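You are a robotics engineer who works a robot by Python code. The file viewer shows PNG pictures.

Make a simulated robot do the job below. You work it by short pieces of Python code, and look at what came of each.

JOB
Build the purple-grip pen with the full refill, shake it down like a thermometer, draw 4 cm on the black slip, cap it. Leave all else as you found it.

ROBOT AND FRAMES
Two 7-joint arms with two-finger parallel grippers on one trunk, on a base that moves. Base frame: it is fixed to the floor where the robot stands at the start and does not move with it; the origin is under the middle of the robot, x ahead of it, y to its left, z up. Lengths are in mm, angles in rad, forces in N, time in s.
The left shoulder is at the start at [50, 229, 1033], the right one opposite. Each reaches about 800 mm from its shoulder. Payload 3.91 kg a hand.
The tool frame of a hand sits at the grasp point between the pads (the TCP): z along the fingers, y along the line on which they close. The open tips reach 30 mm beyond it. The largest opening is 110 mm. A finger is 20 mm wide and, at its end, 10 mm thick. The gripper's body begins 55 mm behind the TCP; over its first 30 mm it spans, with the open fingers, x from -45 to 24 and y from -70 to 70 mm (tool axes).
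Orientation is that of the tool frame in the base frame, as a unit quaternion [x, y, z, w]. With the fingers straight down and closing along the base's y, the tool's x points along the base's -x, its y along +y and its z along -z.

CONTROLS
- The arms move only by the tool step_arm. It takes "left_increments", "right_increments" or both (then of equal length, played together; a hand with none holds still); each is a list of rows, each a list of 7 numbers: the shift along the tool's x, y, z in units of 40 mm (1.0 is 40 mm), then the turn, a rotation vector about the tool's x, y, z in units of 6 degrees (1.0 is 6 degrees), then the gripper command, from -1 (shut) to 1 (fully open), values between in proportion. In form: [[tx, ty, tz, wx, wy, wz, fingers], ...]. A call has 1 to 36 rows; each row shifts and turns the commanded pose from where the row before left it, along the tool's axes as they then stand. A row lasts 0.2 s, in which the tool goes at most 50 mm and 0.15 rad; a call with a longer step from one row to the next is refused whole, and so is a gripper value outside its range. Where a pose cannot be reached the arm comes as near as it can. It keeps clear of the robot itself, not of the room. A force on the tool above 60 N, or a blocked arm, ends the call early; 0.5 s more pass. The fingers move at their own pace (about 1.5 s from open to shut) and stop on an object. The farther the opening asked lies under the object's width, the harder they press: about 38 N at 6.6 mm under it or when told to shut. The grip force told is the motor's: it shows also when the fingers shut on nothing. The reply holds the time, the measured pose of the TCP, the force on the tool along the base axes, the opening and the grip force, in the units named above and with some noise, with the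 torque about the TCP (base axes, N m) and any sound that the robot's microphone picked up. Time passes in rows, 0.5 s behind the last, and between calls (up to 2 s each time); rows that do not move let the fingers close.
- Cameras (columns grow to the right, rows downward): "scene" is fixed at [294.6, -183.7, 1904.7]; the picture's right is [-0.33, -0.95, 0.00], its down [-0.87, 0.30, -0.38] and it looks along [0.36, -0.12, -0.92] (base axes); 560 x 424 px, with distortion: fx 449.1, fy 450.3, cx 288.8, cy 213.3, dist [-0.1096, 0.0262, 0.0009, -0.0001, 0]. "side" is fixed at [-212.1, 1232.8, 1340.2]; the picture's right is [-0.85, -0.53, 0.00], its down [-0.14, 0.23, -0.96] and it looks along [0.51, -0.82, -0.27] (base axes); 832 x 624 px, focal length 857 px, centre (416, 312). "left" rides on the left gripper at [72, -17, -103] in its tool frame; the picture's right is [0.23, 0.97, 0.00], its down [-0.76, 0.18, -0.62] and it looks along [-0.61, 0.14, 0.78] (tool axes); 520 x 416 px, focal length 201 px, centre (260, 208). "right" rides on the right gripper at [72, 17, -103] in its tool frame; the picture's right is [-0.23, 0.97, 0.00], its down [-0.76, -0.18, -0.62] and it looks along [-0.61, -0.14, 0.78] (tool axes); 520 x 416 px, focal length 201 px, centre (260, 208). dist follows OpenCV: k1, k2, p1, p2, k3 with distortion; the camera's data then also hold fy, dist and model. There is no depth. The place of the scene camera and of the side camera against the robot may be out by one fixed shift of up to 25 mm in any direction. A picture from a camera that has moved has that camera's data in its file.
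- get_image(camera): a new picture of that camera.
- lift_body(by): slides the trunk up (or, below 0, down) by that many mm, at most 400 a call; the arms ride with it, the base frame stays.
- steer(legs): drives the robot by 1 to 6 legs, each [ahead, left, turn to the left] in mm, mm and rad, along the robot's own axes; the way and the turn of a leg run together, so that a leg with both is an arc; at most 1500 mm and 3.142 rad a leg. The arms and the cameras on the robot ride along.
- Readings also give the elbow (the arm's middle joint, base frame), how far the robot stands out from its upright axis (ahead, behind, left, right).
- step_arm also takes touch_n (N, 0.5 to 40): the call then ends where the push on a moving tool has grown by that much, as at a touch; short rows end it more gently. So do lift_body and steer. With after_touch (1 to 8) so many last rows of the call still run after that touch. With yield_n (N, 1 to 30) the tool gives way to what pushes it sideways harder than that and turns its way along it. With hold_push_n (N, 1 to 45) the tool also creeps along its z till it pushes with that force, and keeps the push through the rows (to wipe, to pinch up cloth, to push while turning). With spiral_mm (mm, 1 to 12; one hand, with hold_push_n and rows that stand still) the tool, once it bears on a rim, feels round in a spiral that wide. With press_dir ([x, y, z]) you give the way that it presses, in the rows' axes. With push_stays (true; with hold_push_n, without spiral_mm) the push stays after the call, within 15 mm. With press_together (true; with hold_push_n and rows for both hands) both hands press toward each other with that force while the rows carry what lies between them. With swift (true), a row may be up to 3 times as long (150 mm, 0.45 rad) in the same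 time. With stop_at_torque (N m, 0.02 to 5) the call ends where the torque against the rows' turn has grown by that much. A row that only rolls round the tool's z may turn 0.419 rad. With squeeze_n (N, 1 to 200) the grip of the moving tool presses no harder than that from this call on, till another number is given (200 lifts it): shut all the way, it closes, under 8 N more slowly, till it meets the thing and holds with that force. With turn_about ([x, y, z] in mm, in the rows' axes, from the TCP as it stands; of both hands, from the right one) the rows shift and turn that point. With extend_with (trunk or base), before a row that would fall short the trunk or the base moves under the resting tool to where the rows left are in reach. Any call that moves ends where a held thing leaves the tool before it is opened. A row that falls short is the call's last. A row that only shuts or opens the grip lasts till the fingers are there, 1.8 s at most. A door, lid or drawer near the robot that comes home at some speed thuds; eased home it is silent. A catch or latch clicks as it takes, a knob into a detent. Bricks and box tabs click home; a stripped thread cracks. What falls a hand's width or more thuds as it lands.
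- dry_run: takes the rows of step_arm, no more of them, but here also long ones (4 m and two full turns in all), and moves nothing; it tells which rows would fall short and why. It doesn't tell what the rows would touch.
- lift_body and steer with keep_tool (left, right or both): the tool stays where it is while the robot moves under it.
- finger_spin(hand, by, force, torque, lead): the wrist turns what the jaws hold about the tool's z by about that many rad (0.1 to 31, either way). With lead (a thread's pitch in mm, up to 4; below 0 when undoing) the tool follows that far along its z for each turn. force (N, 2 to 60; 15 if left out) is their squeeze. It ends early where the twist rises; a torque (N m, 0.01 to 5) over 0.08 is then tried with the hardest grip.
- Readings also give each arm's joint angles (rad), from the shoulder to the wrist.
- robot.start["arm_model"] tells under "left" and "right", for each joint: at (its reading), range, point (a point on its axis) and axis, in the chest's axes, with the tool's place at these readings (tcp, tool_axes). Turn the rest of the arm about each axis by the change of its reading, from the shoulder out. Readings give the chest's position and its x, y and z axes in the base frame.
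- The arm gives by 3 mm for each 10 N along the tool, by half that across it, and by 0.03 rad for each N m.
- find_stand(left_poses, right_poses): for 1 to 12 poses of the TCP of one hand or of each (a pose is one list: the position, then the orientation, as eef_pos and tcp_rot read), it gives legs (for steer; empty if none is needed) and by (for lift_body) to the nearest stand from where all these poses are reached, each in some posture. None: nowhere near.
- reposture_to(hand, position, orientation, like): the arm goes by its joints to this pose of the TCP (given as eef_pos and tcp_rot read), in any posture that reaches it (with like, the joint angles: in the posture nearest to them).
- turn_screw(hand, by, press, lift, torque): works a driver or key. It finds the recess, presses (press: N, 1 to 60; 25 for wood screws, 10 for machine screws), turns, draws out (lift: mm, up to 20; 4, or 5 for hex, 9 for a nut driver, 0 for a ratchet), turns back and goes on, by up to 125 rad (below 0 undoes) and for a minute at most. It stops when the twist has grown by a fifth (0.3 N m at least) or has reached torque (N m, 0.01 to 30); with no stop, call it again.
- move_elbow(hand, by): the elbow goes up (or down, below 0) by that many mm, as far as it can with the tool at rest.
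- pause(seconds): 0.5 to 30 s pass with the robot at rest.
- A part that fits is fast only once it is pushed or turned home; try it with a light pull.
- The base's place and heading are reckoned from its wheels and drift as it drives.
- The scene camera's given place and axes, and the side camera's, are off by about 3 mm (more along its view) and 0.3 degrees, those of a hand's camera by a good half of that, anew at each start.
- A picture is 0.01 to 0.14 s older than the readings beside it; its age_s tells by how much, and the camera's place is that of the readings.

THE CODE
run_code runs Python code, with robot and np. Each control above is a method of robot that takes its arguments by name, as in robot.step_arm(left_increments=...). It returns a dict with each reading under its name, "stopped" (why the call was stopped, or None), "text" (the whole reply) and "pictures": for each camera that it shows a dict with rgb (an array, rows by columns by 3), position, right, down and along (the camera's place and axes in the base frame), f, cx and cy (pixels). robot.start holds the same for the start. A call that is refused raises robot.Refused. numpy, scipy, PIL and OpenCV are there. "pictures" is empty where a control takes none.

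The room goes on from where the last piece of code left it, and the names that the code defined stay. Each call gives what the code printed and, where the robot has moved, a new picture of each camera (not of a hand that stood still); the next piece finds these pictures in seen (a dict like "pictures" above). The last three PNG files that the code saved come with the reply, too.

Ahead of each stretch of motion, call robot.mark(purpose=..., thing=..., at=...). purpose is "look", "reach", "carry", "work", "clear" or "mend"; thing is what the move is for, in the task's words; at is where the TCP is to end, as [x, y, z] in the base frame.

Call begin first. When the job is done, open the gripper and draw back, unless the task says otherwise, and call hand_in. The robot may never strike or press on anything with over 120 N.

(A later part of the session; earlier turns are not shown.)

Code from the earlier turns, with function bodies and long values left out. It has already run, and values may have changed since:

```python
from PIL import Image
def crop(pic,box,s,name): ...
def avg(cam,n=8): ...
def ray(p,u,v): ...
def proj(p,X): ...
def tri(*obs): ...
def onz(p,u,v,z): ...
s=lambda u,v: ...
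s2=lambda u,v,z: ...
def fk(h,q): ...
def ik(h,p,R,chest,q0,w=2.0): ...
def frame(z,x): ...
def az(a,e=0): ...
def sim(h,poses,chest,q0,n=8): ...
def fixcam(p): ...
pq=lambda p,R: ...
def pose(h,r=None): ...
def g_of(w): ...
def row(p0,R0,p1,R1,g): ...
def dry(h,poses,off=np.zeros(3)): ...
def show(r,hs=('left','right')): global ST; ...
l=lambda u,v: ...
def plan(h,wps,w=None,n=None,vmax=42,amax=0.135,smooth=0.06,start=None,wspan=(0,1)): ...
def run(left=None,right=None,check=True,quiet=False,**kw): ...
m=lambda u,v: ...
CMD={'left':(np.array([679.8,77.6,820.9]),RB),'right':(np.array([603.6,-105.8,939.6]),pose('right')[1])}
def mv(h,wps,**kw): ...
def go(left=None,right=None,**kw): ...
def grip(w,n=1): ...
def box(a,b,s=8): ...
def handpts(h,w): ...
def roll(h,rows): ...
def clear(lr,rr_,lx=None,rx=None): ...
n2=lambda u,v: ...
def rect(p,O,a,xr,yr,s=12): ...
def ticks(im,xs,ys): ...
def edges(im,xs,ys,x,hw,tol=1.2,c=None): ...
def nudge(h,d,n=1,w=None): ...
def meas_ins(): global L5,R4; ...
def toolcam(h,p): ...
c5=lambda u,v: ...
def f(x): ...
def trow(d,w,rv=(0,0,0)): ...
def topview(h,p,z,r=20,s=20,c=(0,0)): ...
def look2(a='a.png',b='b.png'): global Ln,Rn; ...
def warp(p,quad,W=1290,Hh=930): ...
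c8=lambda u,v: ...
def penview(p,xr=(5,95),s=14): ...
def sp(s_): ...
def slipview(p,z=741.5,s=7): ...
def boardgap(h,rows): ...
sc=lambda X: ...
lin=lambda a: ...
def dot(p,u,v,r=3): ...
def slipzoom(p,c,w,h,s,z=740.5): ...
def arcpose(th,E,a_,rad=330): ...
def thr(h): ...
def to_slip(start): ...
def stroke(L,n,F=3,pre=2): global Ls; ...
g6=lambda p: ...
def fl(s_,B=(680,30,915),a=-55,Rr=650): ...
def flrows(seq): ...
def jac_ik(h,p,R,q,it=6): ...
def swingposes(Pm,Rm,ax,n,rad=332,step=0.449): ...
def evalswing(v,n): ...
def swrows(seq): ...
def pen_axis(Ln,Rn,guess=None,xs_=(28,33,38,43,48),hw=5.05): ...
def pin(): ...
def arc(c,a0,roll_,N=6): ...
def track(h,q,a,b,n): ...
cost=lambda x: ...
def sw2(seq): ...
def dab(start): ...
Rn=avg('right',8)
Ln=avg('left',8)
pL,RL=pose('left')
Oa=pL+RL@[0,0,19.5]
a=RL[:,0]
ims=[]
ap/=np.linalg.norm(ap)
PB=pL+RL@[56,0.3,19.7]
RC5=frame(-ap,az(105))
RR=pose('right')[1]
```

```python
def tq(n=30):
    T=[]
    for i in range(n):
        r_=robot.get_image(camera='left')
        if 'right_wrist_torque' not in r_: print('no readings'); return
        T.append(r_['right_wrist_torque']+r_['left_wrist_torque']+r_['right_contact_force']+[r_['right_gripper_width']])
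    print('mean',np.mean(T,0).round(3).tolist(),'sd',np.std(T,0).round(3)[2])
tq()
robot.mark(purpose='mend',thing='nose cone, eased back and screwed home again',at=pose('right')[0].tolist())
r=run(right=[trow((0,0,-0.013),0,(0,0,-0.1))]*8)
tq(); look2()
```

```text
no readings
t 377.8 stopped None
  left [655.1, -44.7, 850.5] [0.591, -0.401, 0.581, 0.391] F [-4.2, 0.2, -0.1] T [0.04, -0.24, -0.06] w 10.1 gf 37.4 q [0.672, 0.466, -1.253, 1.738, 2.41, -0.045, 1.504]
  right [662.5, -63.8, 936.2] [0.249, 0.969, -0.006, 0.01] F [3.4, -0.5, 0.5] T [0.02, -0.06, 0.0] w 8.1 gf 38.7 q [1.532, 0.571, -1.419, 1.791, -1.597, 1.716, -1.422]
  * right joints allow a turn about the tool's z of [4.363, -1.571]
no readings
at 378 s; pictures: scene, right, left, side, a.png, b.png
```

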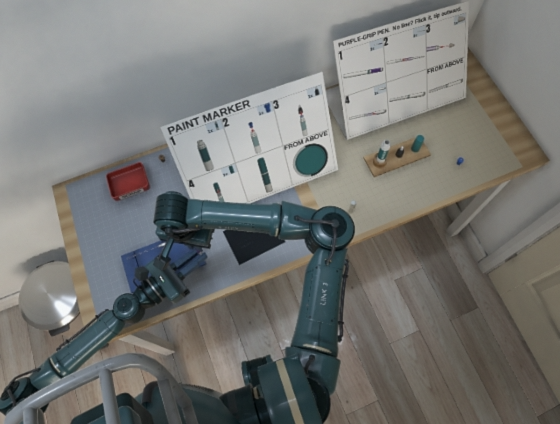

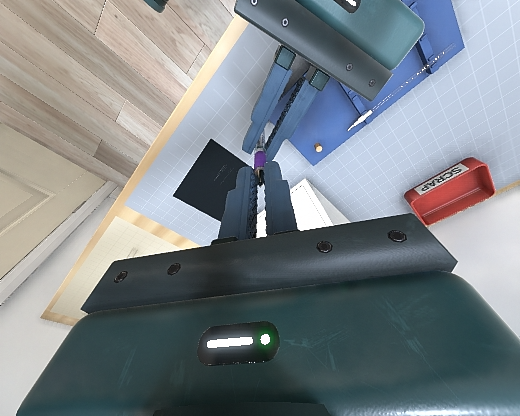

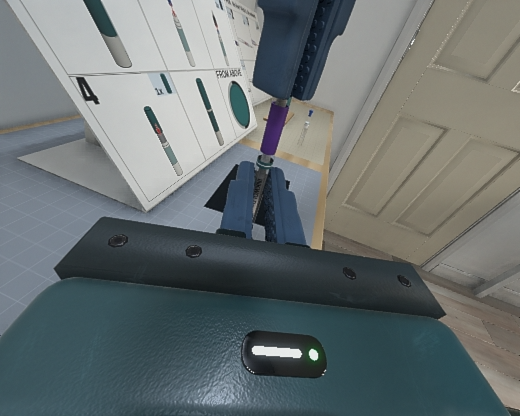

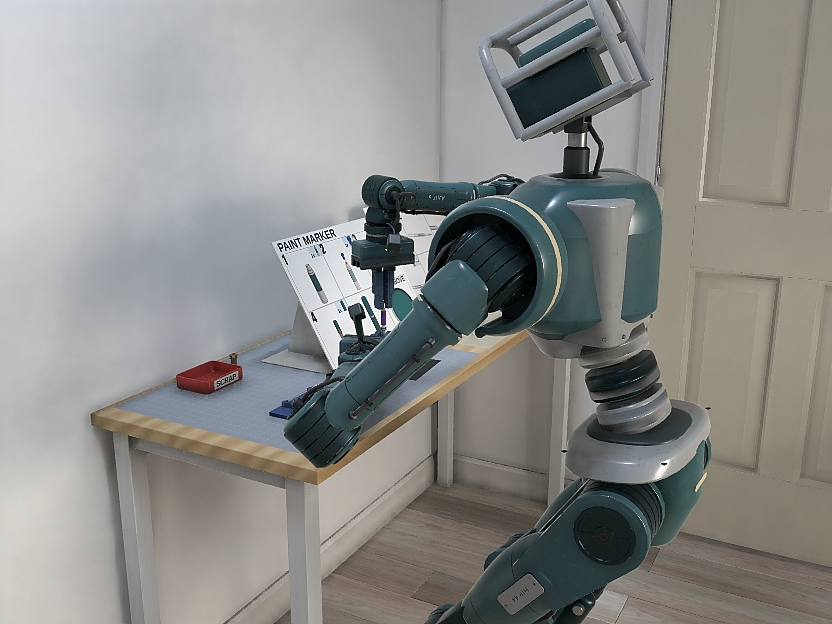

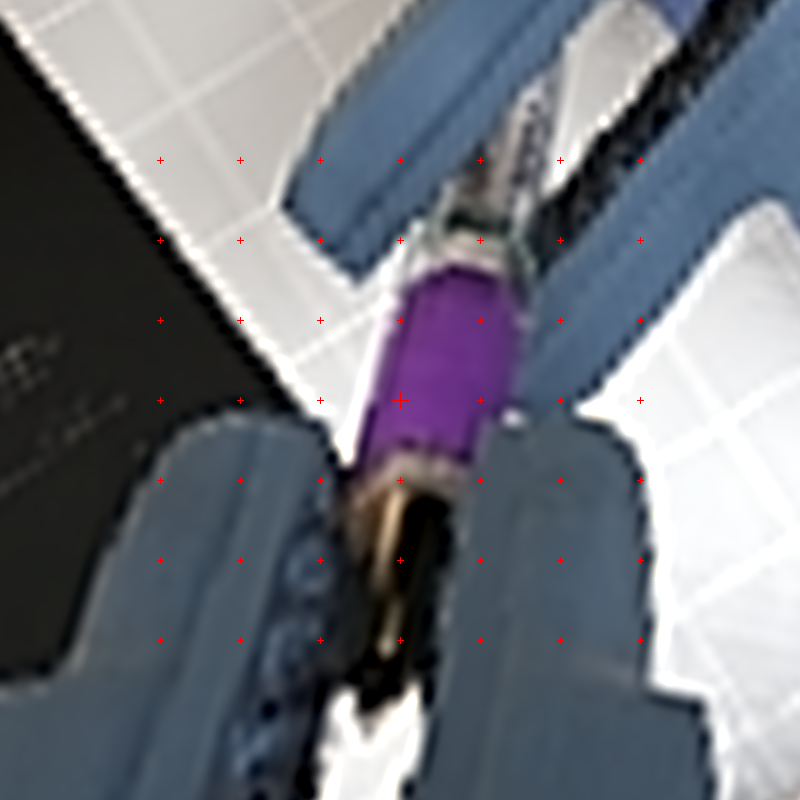

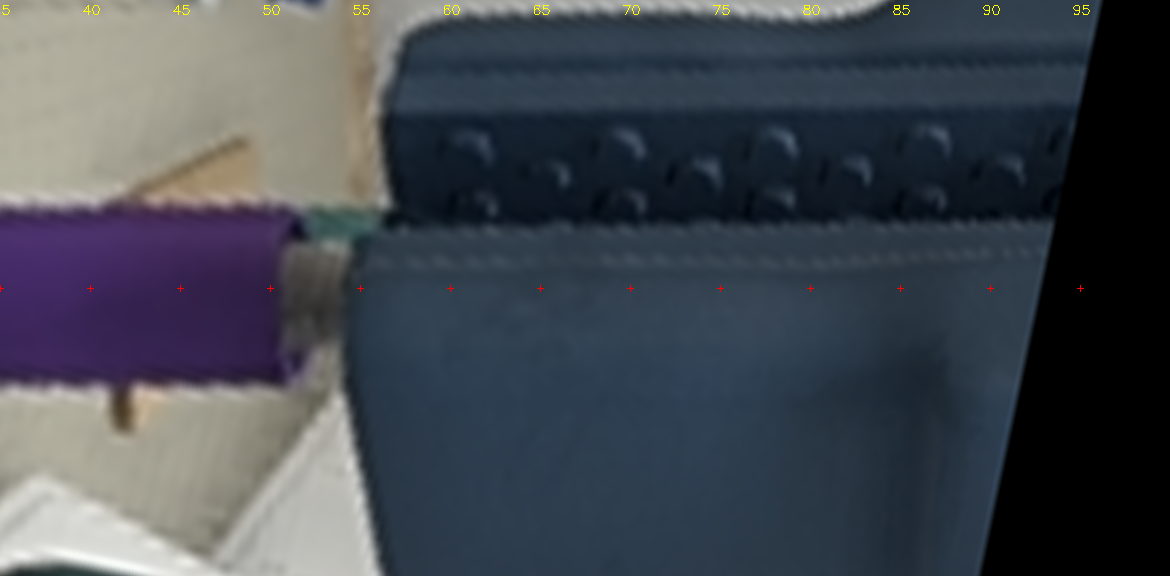

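```python
z0=pose('right')[0].copy()
r=robot.finger_spin(hand='right',by=-14,force=20,lead=-0.9); show(r); print(pose('right')[0]-z0)
look2()
```

```text
t 401.5 stopped it turns too hard, or the strokes slip, at about 0.15 N m
  left [655.5, -44.6, 853.3] [0.592, -0.4, 0.579, 0.392] F [0.5, 0.7, -0.2] T [0.01, -0.01, 0.02] w 10.1 gf 37.7 q [0.691, 0.471, -1.269, 1.745, 2.419, -0.031, 1.517]
  right [661.8, -64.6, 937.8] [0.836, 0.548, 0.0, 0.012] F [-0.6, 0.0, 0.3] T [0.01, 0.0, 0.01] w 15.4 gf 0.1 q [1.457, 0.555, -1.323, 1.785, -1.646, 1.789, 0.051]
  * left_mean force [0.07, 0.02, -0.18]
  * right_mean force [0.13, -0.17, -0.08]
  * fingers rolled -4.625
  * strokes 4
[-0.7 -0.8  1.6]
at 402 s; pictures: scene, right, left, side, a.png, b.png
```

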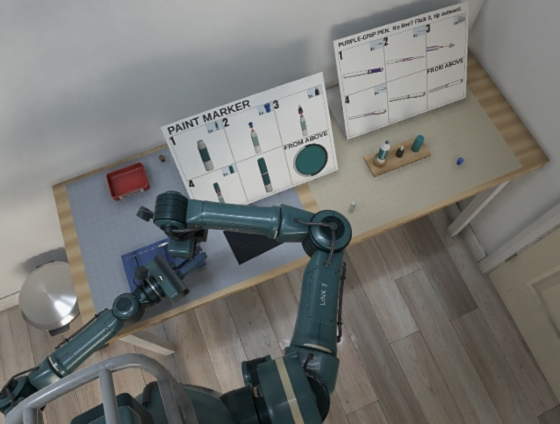

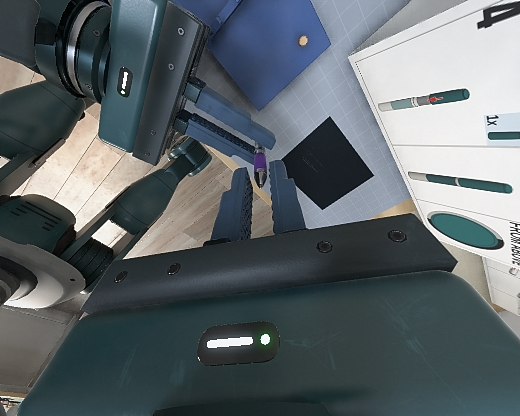

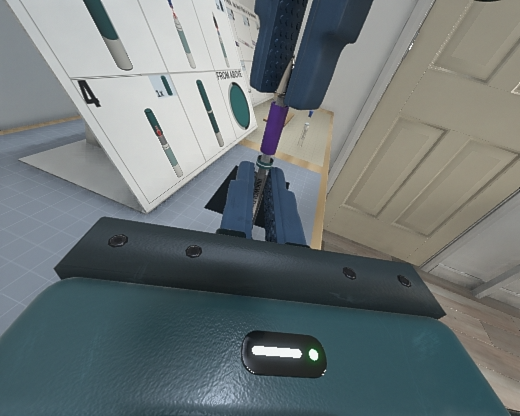

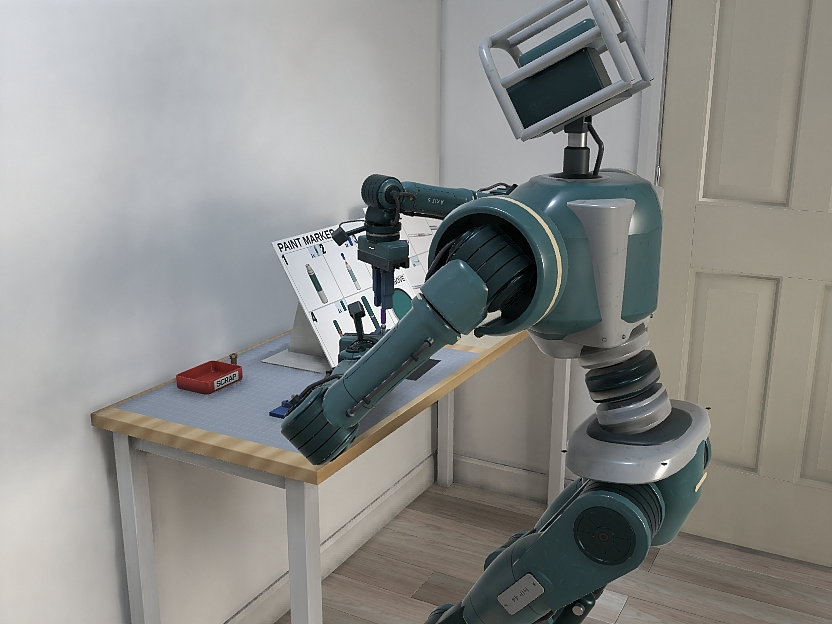

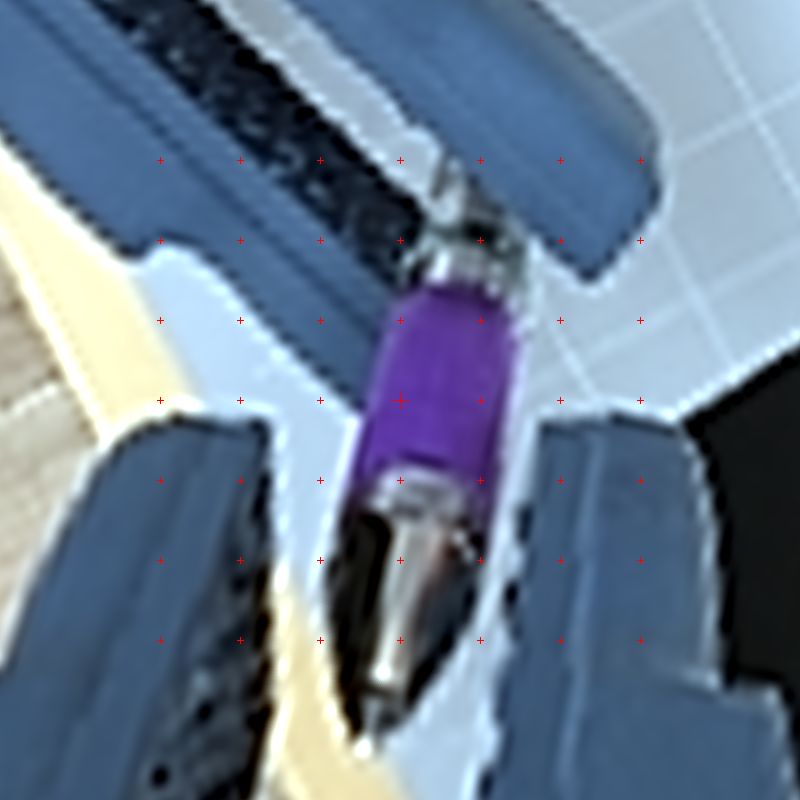

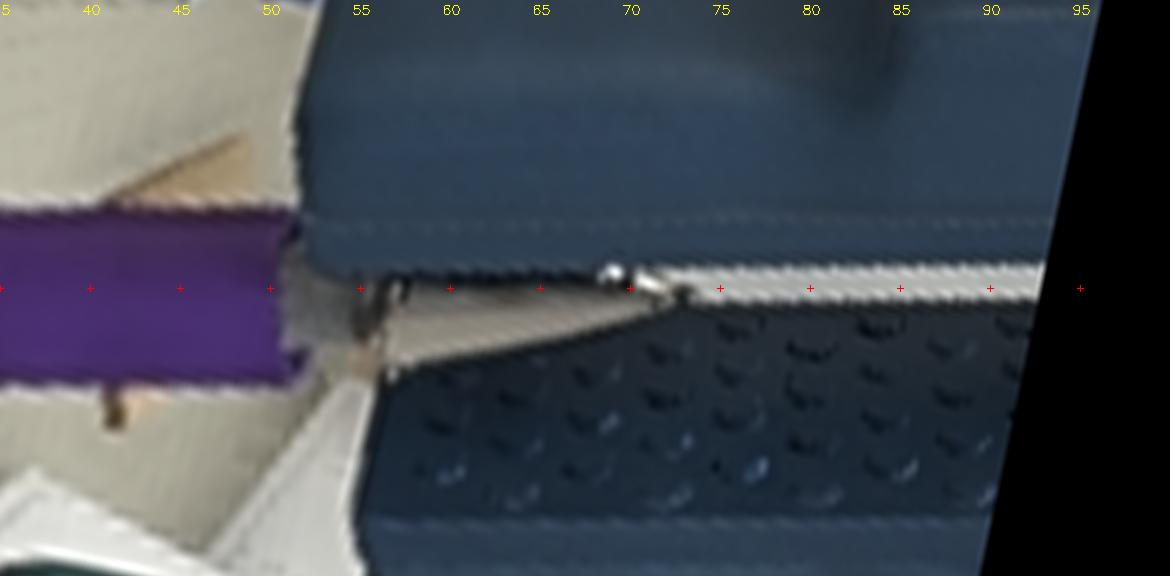

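```python
def rollrows(a,w,st=0.3):
    n=int(np.ceil(abs(a)/st)); return [trow((0,0,0),w,(0,0,a/n))]*n
r=run(right=[trow((0,0,-1.4),16,(0,0,0.14))]*2+rollrows(2.2,16))
look2()
```

```text
t 403.9 stopped None
  left [655.5, -44.6, 853.3] [0.592, -0.4, 0.58, 0.392] F [0.1, 0.0, -0.1] T [0.0, 0.03, 0.0] w 10.1 gf 37.4 q [0.681, 0.469, -1.257, 1.744, 2.255, -0.038, 1.67]
  right [662.5, -64.7, 940.4] [0.79, -0.613, 0.012, 0.004] F [0.4, 0.1, 0.2] T [0.01, -0.02, 0.02] w 15.4 gf 0.0 q [1.484, 0.559, -1.349, 1.785, -1.625, 1.773, 2.531]
  * right joints allow a turn about the tool's z of [0.524, -5.411]
at 404 s; pictures: scene, right, side, a.png, b.png
```

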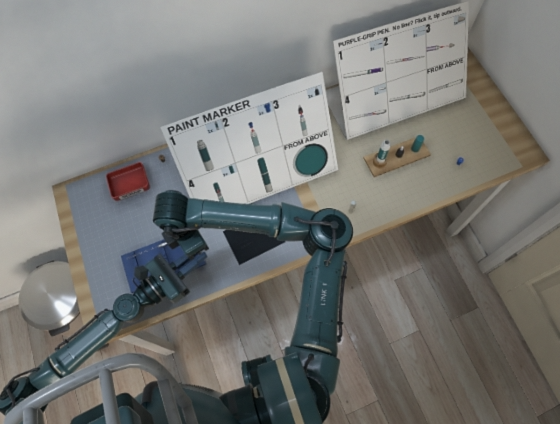

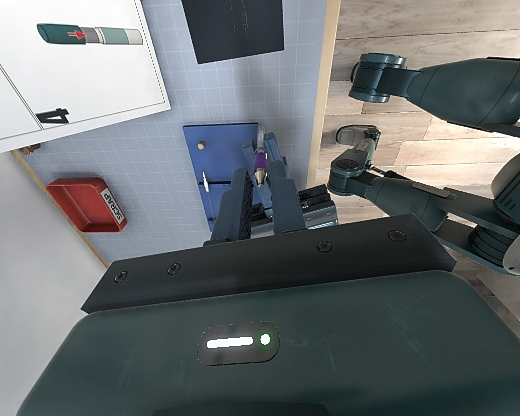

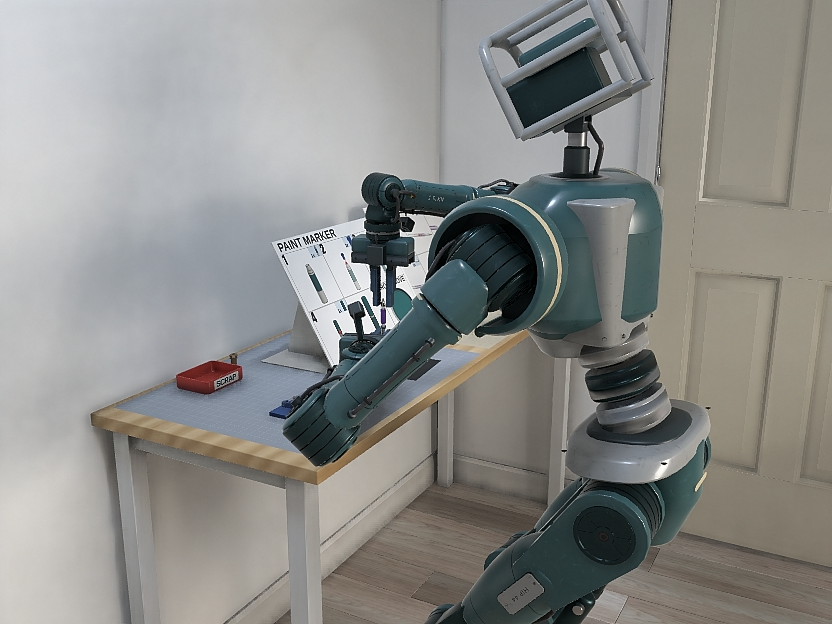

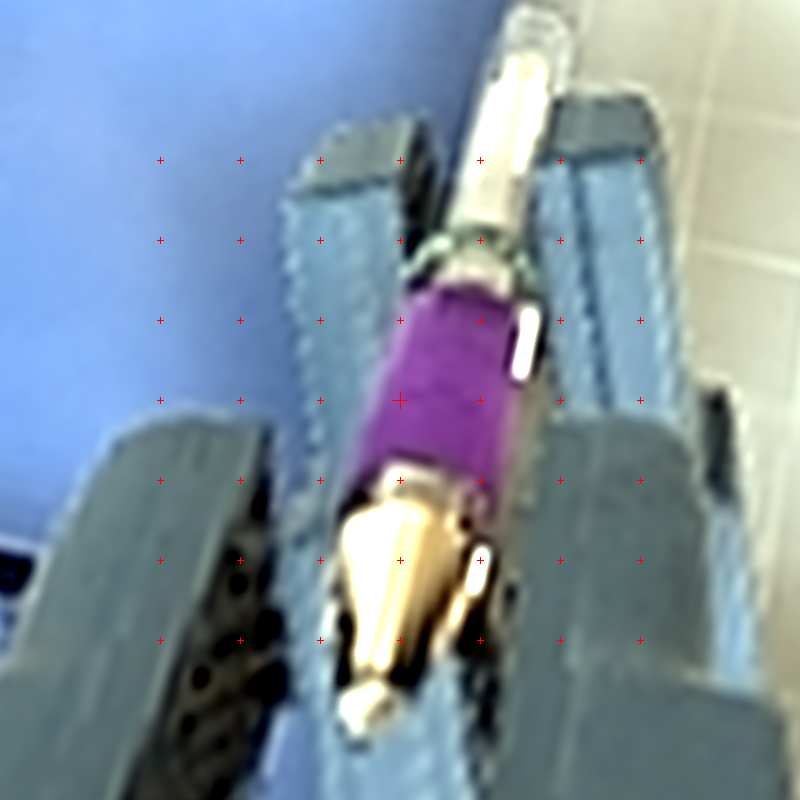

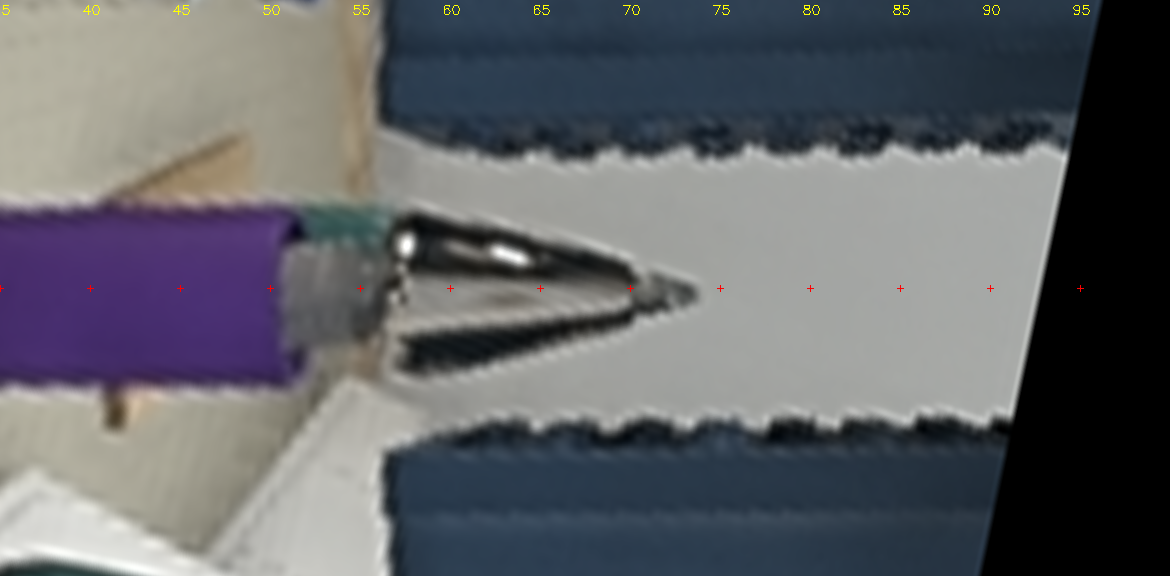

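```python
r=run(right=grip(0,1)+rollrows(-5.0,0),squeeze_n=30)
z0=pose('right')[0].copy()
r=run(right=[trow((0,0,-0.8),0)]*4,touch_n=3); print(pose('right')[0]-z0)
look2()
```

```text
t 408.8 stopped None
  left [655.2, -44.5, 853.3] [0.591, -0.401, 0.58, 0.392] F [-1.2, -1.3, 0.0] T [0.05, -0.05, -0.04] w 10.1 gf 37.7 q [0.679, 0.469, -1.255, 1.744, 2.255, -0.04, 1.67]
  right [662.0, -62.7, 941.6] [-0.265, 0.964, -0.011, 0.005] F [0.8, 0.6, 0.3] T [-0.01, -0.05, -0.03] w 8.1 gf 30.2 q [1.513, 0.564, -1.382, 1.787, -1.604, 1.747, -2.463]
  * right joints allow a turn about the tool's z of [5.411, -0.524]
t 409.8 stopped None
  left [657.1, -44.8, 852.3] [0.592, -0.401, 0.58, 0.392] F [-0.6, 0.1, 2.5] T [-0.01, -0.07, 0.02] w 10.1 gf 38.3 q [0.681, 0.469, -1.255, 1.744, 2.255, -0.04, 1.67]
  right [662.7, -62.6, 941.9] [-0.264, 0.964, -0.01, 0.003] F [0.5, 0.2, -1.7] T [0.02, -0.05, -0.01] w 8.1 gf 30.0 q [1.515, 0.564, -1.381, 1.785, -1.602, 1.749, -2.463]
  * right joints allow a turn about the tool's z of [5.411, -0.524]
[0.7 0.1 0.3]
at 410 s; pictures: scene, right, left, side, a.png, b.png
```

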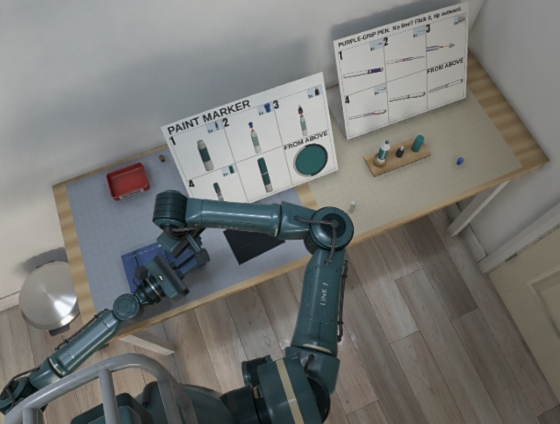

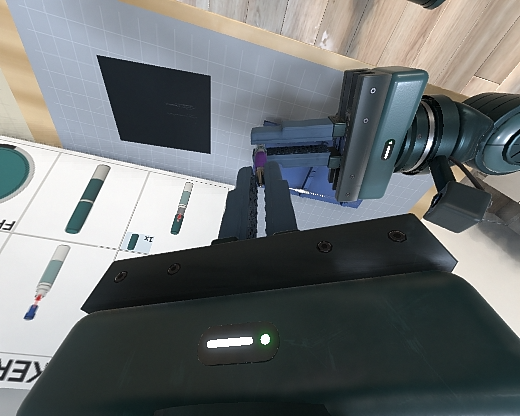

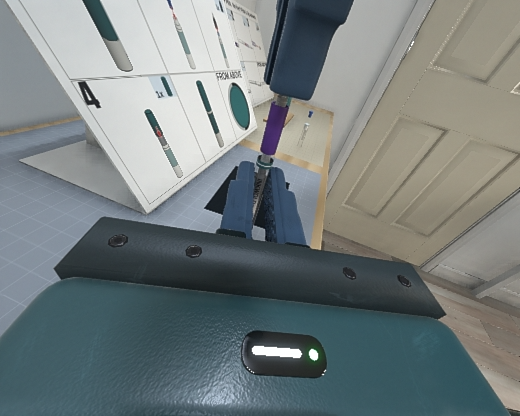

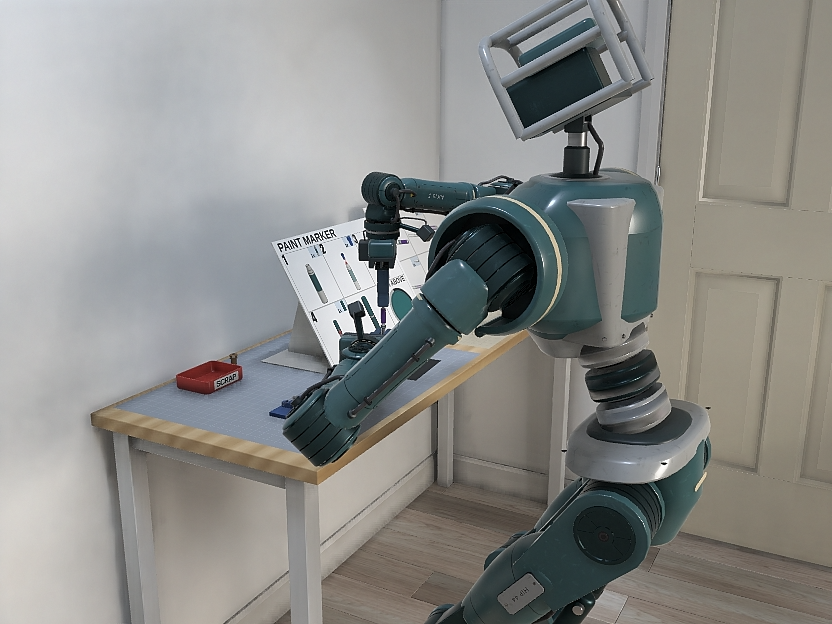

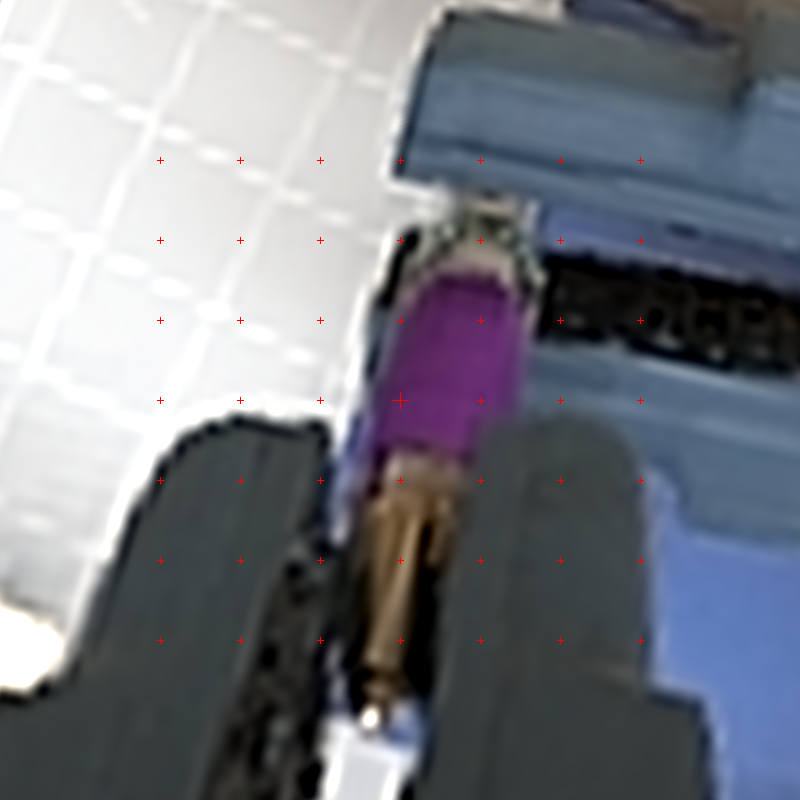

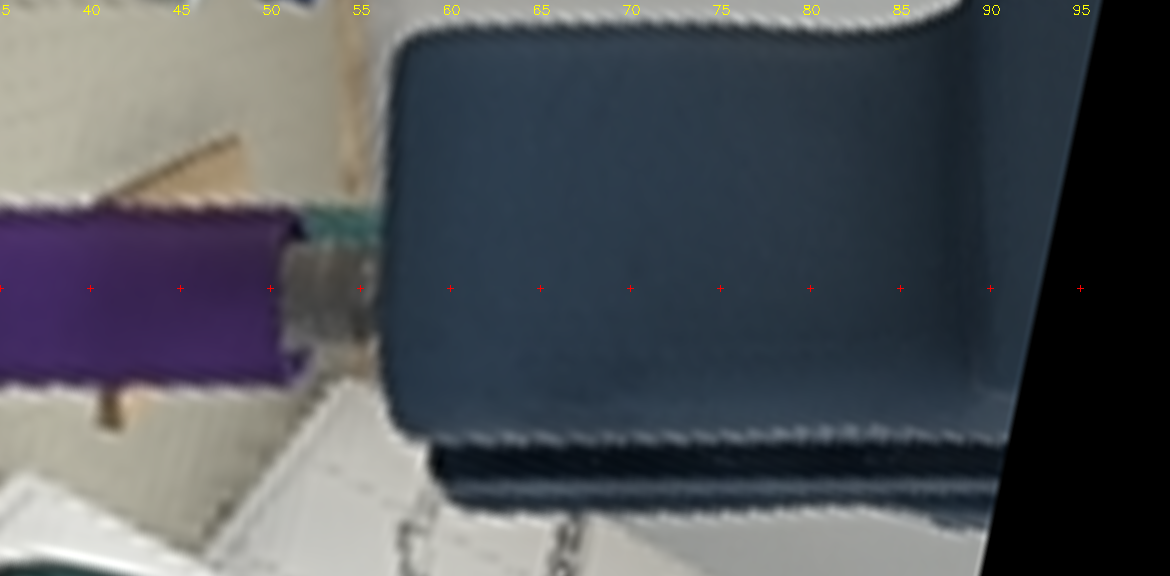

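```python
r=run(right=[trow((0,0,1.3),0)]*2+grip(16,1)+rollrows(3.6,16)+grip(0,1)+rollrows(-3.6,0))
z0=pose('right')[0]-pose('left')[0]
r=run(right=[trow((0,0,-1.0),0)]*5,touch_n=4); print(z0,pose('right')[0]-pose('left')[0]-z0)
look2()
```

```text
t 416.6 stopped None
  left [657.1, -43.9, 854.0] [0.593, -0.401, 0.579, 0.391] F [-0.4, -0.3, -1.2] T [0.04, -0.01, -0.02] w 10.1 gf 38.6 q [0.672, 0.466, -1.25, 1.738, 2.253, -0.045, 1.665]
  right [663.5, -62.1, 942.4] [-0.267, 0.963, -0.014, 0.004] F [0.0, 0.8, -0.3] T [0.01, 0.0, -0.02] w 8.2 gf 28.7 q [1.51, 0.562, -1.386, 1.785, -1.613, 1.749, -2.47]
  * right joints allow a turn about the tool's z of [5.411, -0.524]
t 417.8 stopped None
  left [656.9, -44.0, 854.1] [0.591, -0.401, 0.579, 0.392] F [-1.3, -0.3, -0.4] T [0.0, 0.0, -0.02] w 10.1 gf 38.0 q [0.67, 0.466, -1.248, 1.738, 2.251, -0.047, 1.665]
  right [662.4, -62.8, 944.4] [-0.267, 0.964, -0.015, 0.006] F [0.7, 0.2, 0.1] T [-0.02, -0.03, 0.03] w 8.2 gf 28.5 q [1.517, 0.564, -1.381, 1.789, -1.606, 1.756, -2.461]
  * right joints allow a turn about the tool's z of [5.411, -0.524]
[  6.4 -18.2  88.4] [-0.9 -0.6  1.9]
at 418 s; pictures: scene, right, side, a.png, b.png
```

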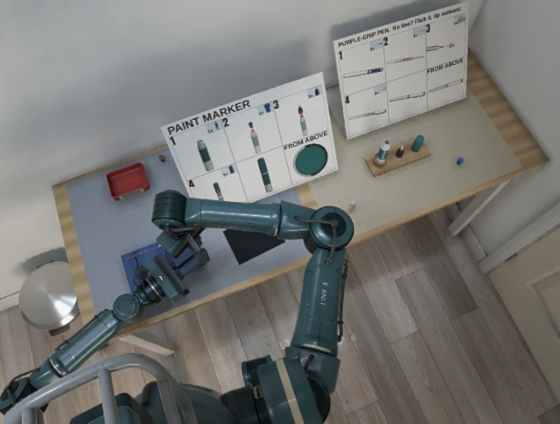

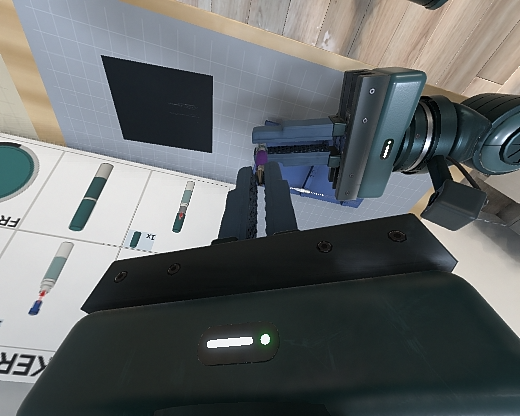

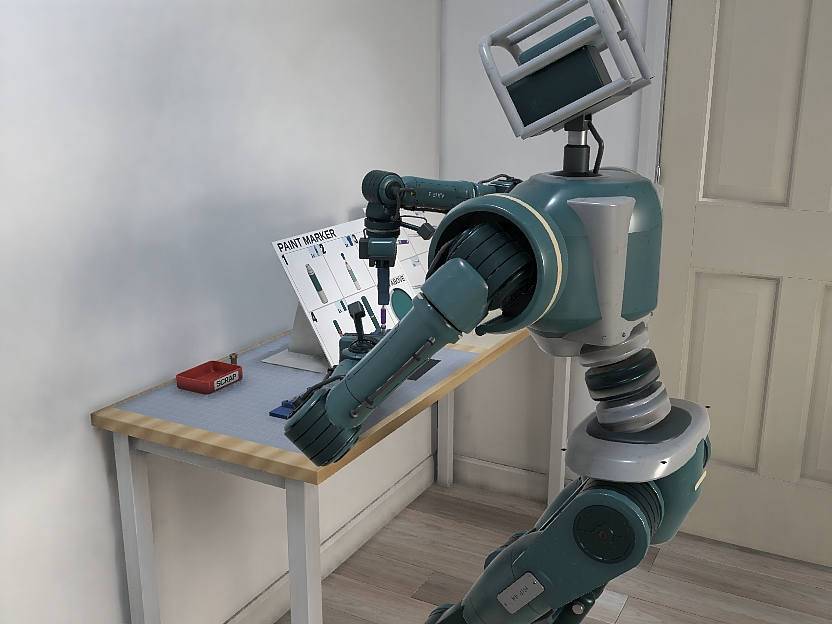

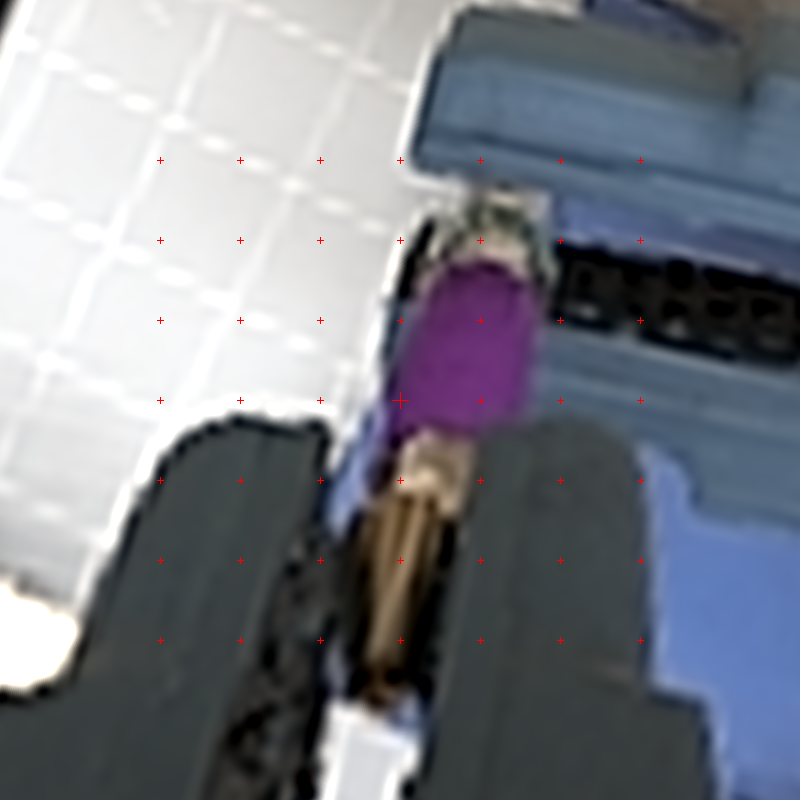

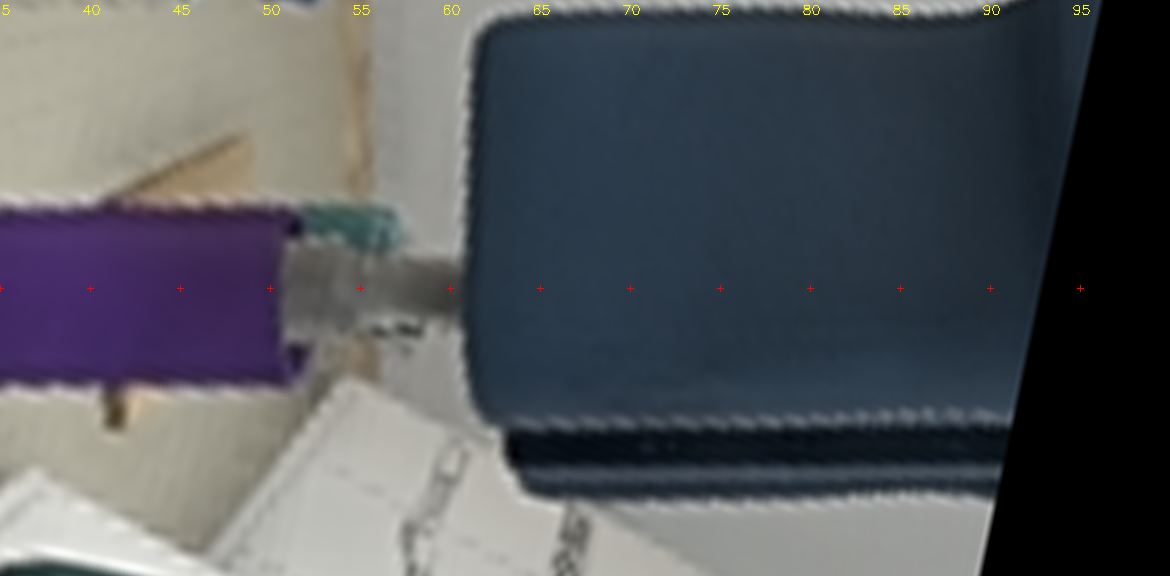

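```python
robot.mark(purpose='work',thing='nose cone, screwed home',at=(pose('right')[0]-[0,0,6]).tolist())
r=run(right=[trow((0,0.25,0.8),0)]*2+[trow((0,0,0.7),0)]*8,touch_n=2)
look2(); Image.open('b.png').save('c.png')
if r['stopped']:
    r=run(right=[trow((0,0,0),0)]+rollrows(5.0,0),hold_push_n=3)
    look2()
```

```text
t 420.3 stopped stopped in row 10 (right hand): the force on the tool changed by as much as was asked; the commanded pose now lies on the row's line, as far along as the tool got
  left [656.2, -45.4, 852.6] [0.593, -0.4, 0.58, 0.391] F [0.6, -1.3, -0.1] T [0.03, 0.0, 0.02] w 10.1 gf 37.9 q [0.668, 0.464, -1.248, 1.737, 2.251, -0.047, 1.665]
  right [662.3, -63.3, 940.5] [-0.267, 0.964, -0.015, 0.006] F [0.0, 0.3, 0.1] T [0.01, -0.01, 0.02] w 8.1 gf 28.7 q [1.508, 0.562, -1.386, 1.787, -1.614, 1.749, -2.463]
  * right joints allow a turn about the tool's z of [5.411, -0.524]
  * stopped in row 10 (right hand) the force on the tool changed by as much as was asked; the commanded pose now lies on the row's line, as far along as the tool got
t 424.3 stopped None
  left [655.7, -44.0, 851.7] [0.593, -0.402, 0.578, 0.391] F [-0.3, -0.2, -3.4] T [0.13, 0.05, -0.01] w 10.1 gf 38.1 q [0.674, 0.464, -1.253, 1.735, 2.251, -0.045, 1.667]
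  right [663.8, -62.4, 939.5] [0.789, -0.614, 0.01, 0.004] F [-0.2, 0.2, 4.5] T [0.02, -0.03, 0.02] w 8.1 gf 27.6 q [1.401, 0.541, -1.255, 1.785, -1.684, 1.838, 2.529]
  * right joints allow a turn about the tool's z of [0.524, -5.411]
at 424 s; pictures: scene, right, side, c.png, a.png, b.png
```

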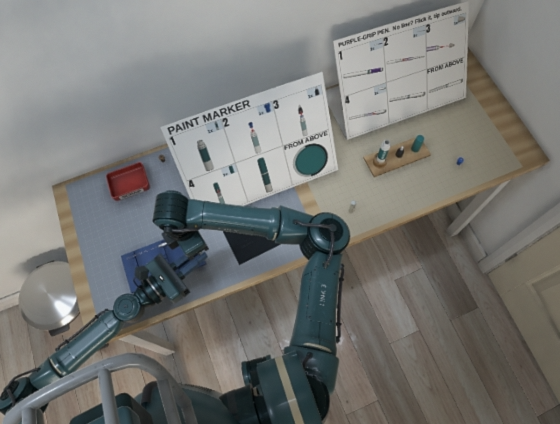

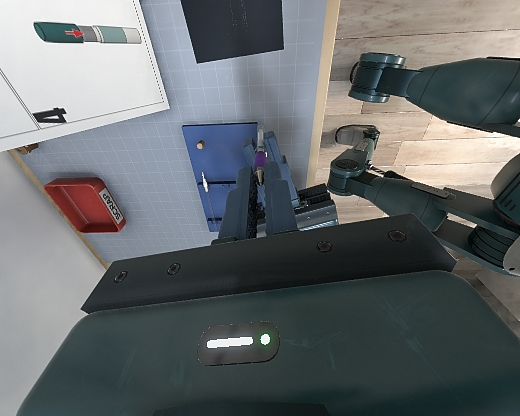

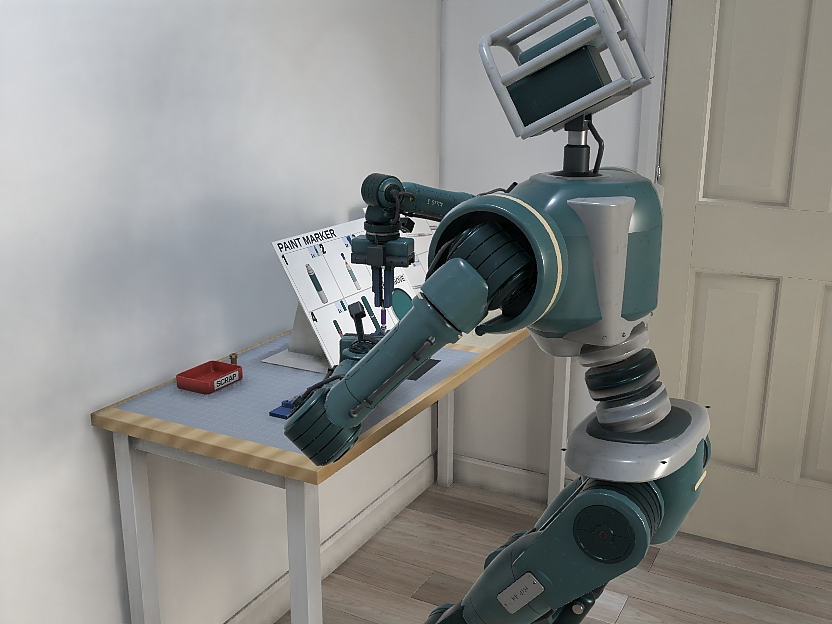

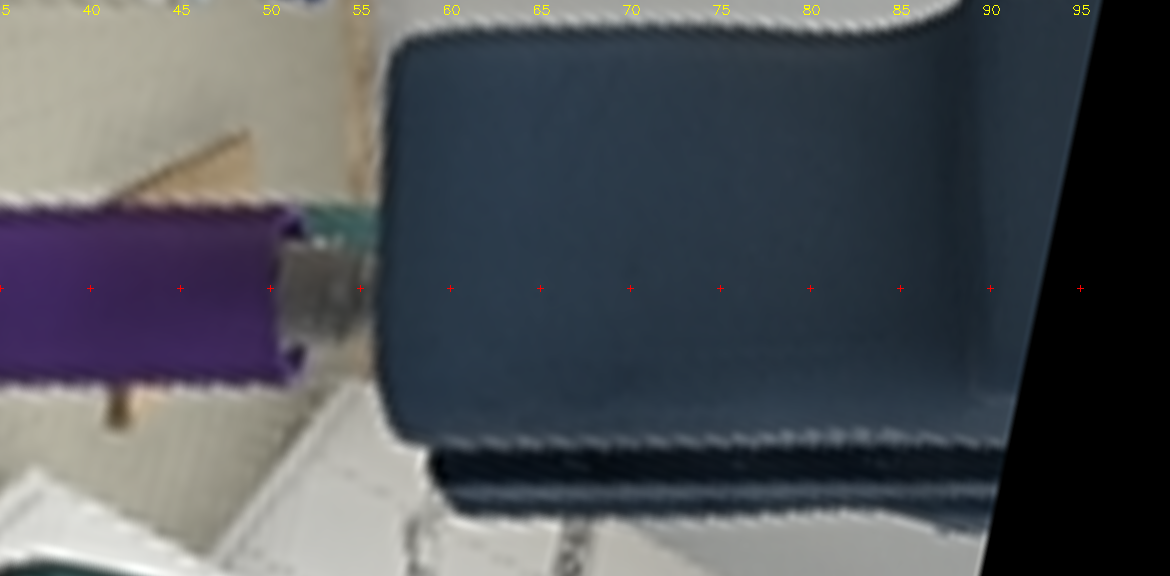

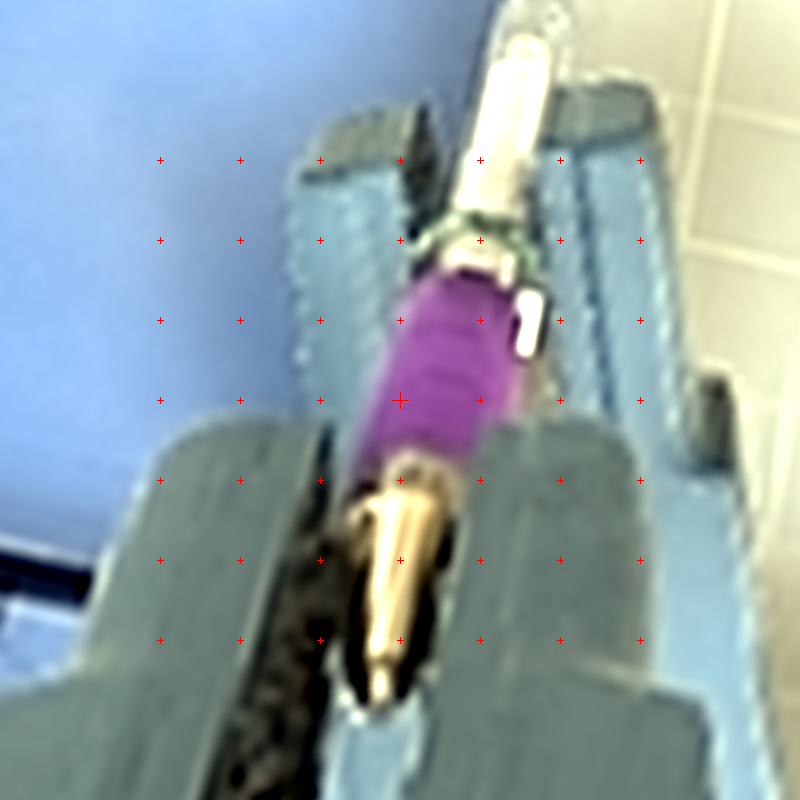

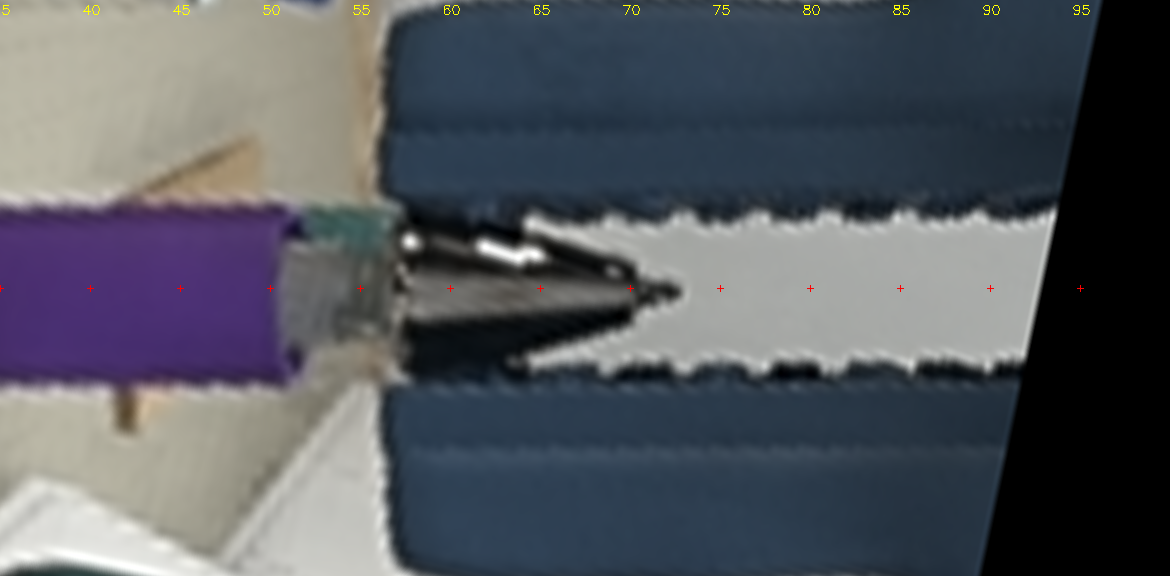

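```python
r=run(right=[trow((0,0,-1.0),0)]+grip(16,1)+rollrows(-5.0,16,0.4),quiet=True)
r=run(right=grip(0,1)+rollrows(5.0,0),stop_at_torque=0.1)
look2(); Image.open('b.png').save('c.png')
if not r['stopped']:
    r=run(right=grip(16,1)+rollrows(-3.2,16,0.4),quiet=True)
    look2()
```

```text
t 428.0 stopped None
  right [662.0, -63.5, 940.1] [-0.267, 0.964, -0.011, 0.001] F [0.3, -0.2, 0.4] T [0.0, 0.03, 0.0] w 16.0 gf 0.1 q [1.517, 0.565, -1.398, 1.784, -1.602, 1.737, -2.471]
  * right joints allow a turn about the tool's z of [5.411, -0.524]
t 432.5 stopped None
  left [655.6, -44.3, 851.7] [0.592, -0.401, 0.579, 0.391] F [-1.3, -0.6, -0.2] T [0.05, -0.02, 0.0] w 10.1 gf 38.4 q [0.667, 0.463, -1.246, 1.735, 2.25, -0.049, 1.663]
  right [663.0, -63.7, 938.4] [0.79, -0.613, 0.012, 0.004] F [0.4, 0.8, -0.4] T [0.0, 0.01, 0.02] w 8.2 gf 27.6 q [1.466, 0.559, -1.337, 1.789, -1.642, 1.777, 2.532]
  * right joints allow a turn about the tool's z of [0.524, -5.411]
t 435.1 stopped None
  right [662.6, -63.4, 938.9] [0.586, 0.81, -0.005, 0.011] F [0.9, 0.2, -0.7] T [0.0, -0.01, 0.04] w 16.1 gf 0.1 q [1.496, 0.562, -1.375, 1.785, -1.618, 1.752, -0.675]
  * right joints allow a turn about the tool's z of [3.665, -2.269]
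at 435 s; pictures: scene, right, side, c.png, a.png, b.png
```

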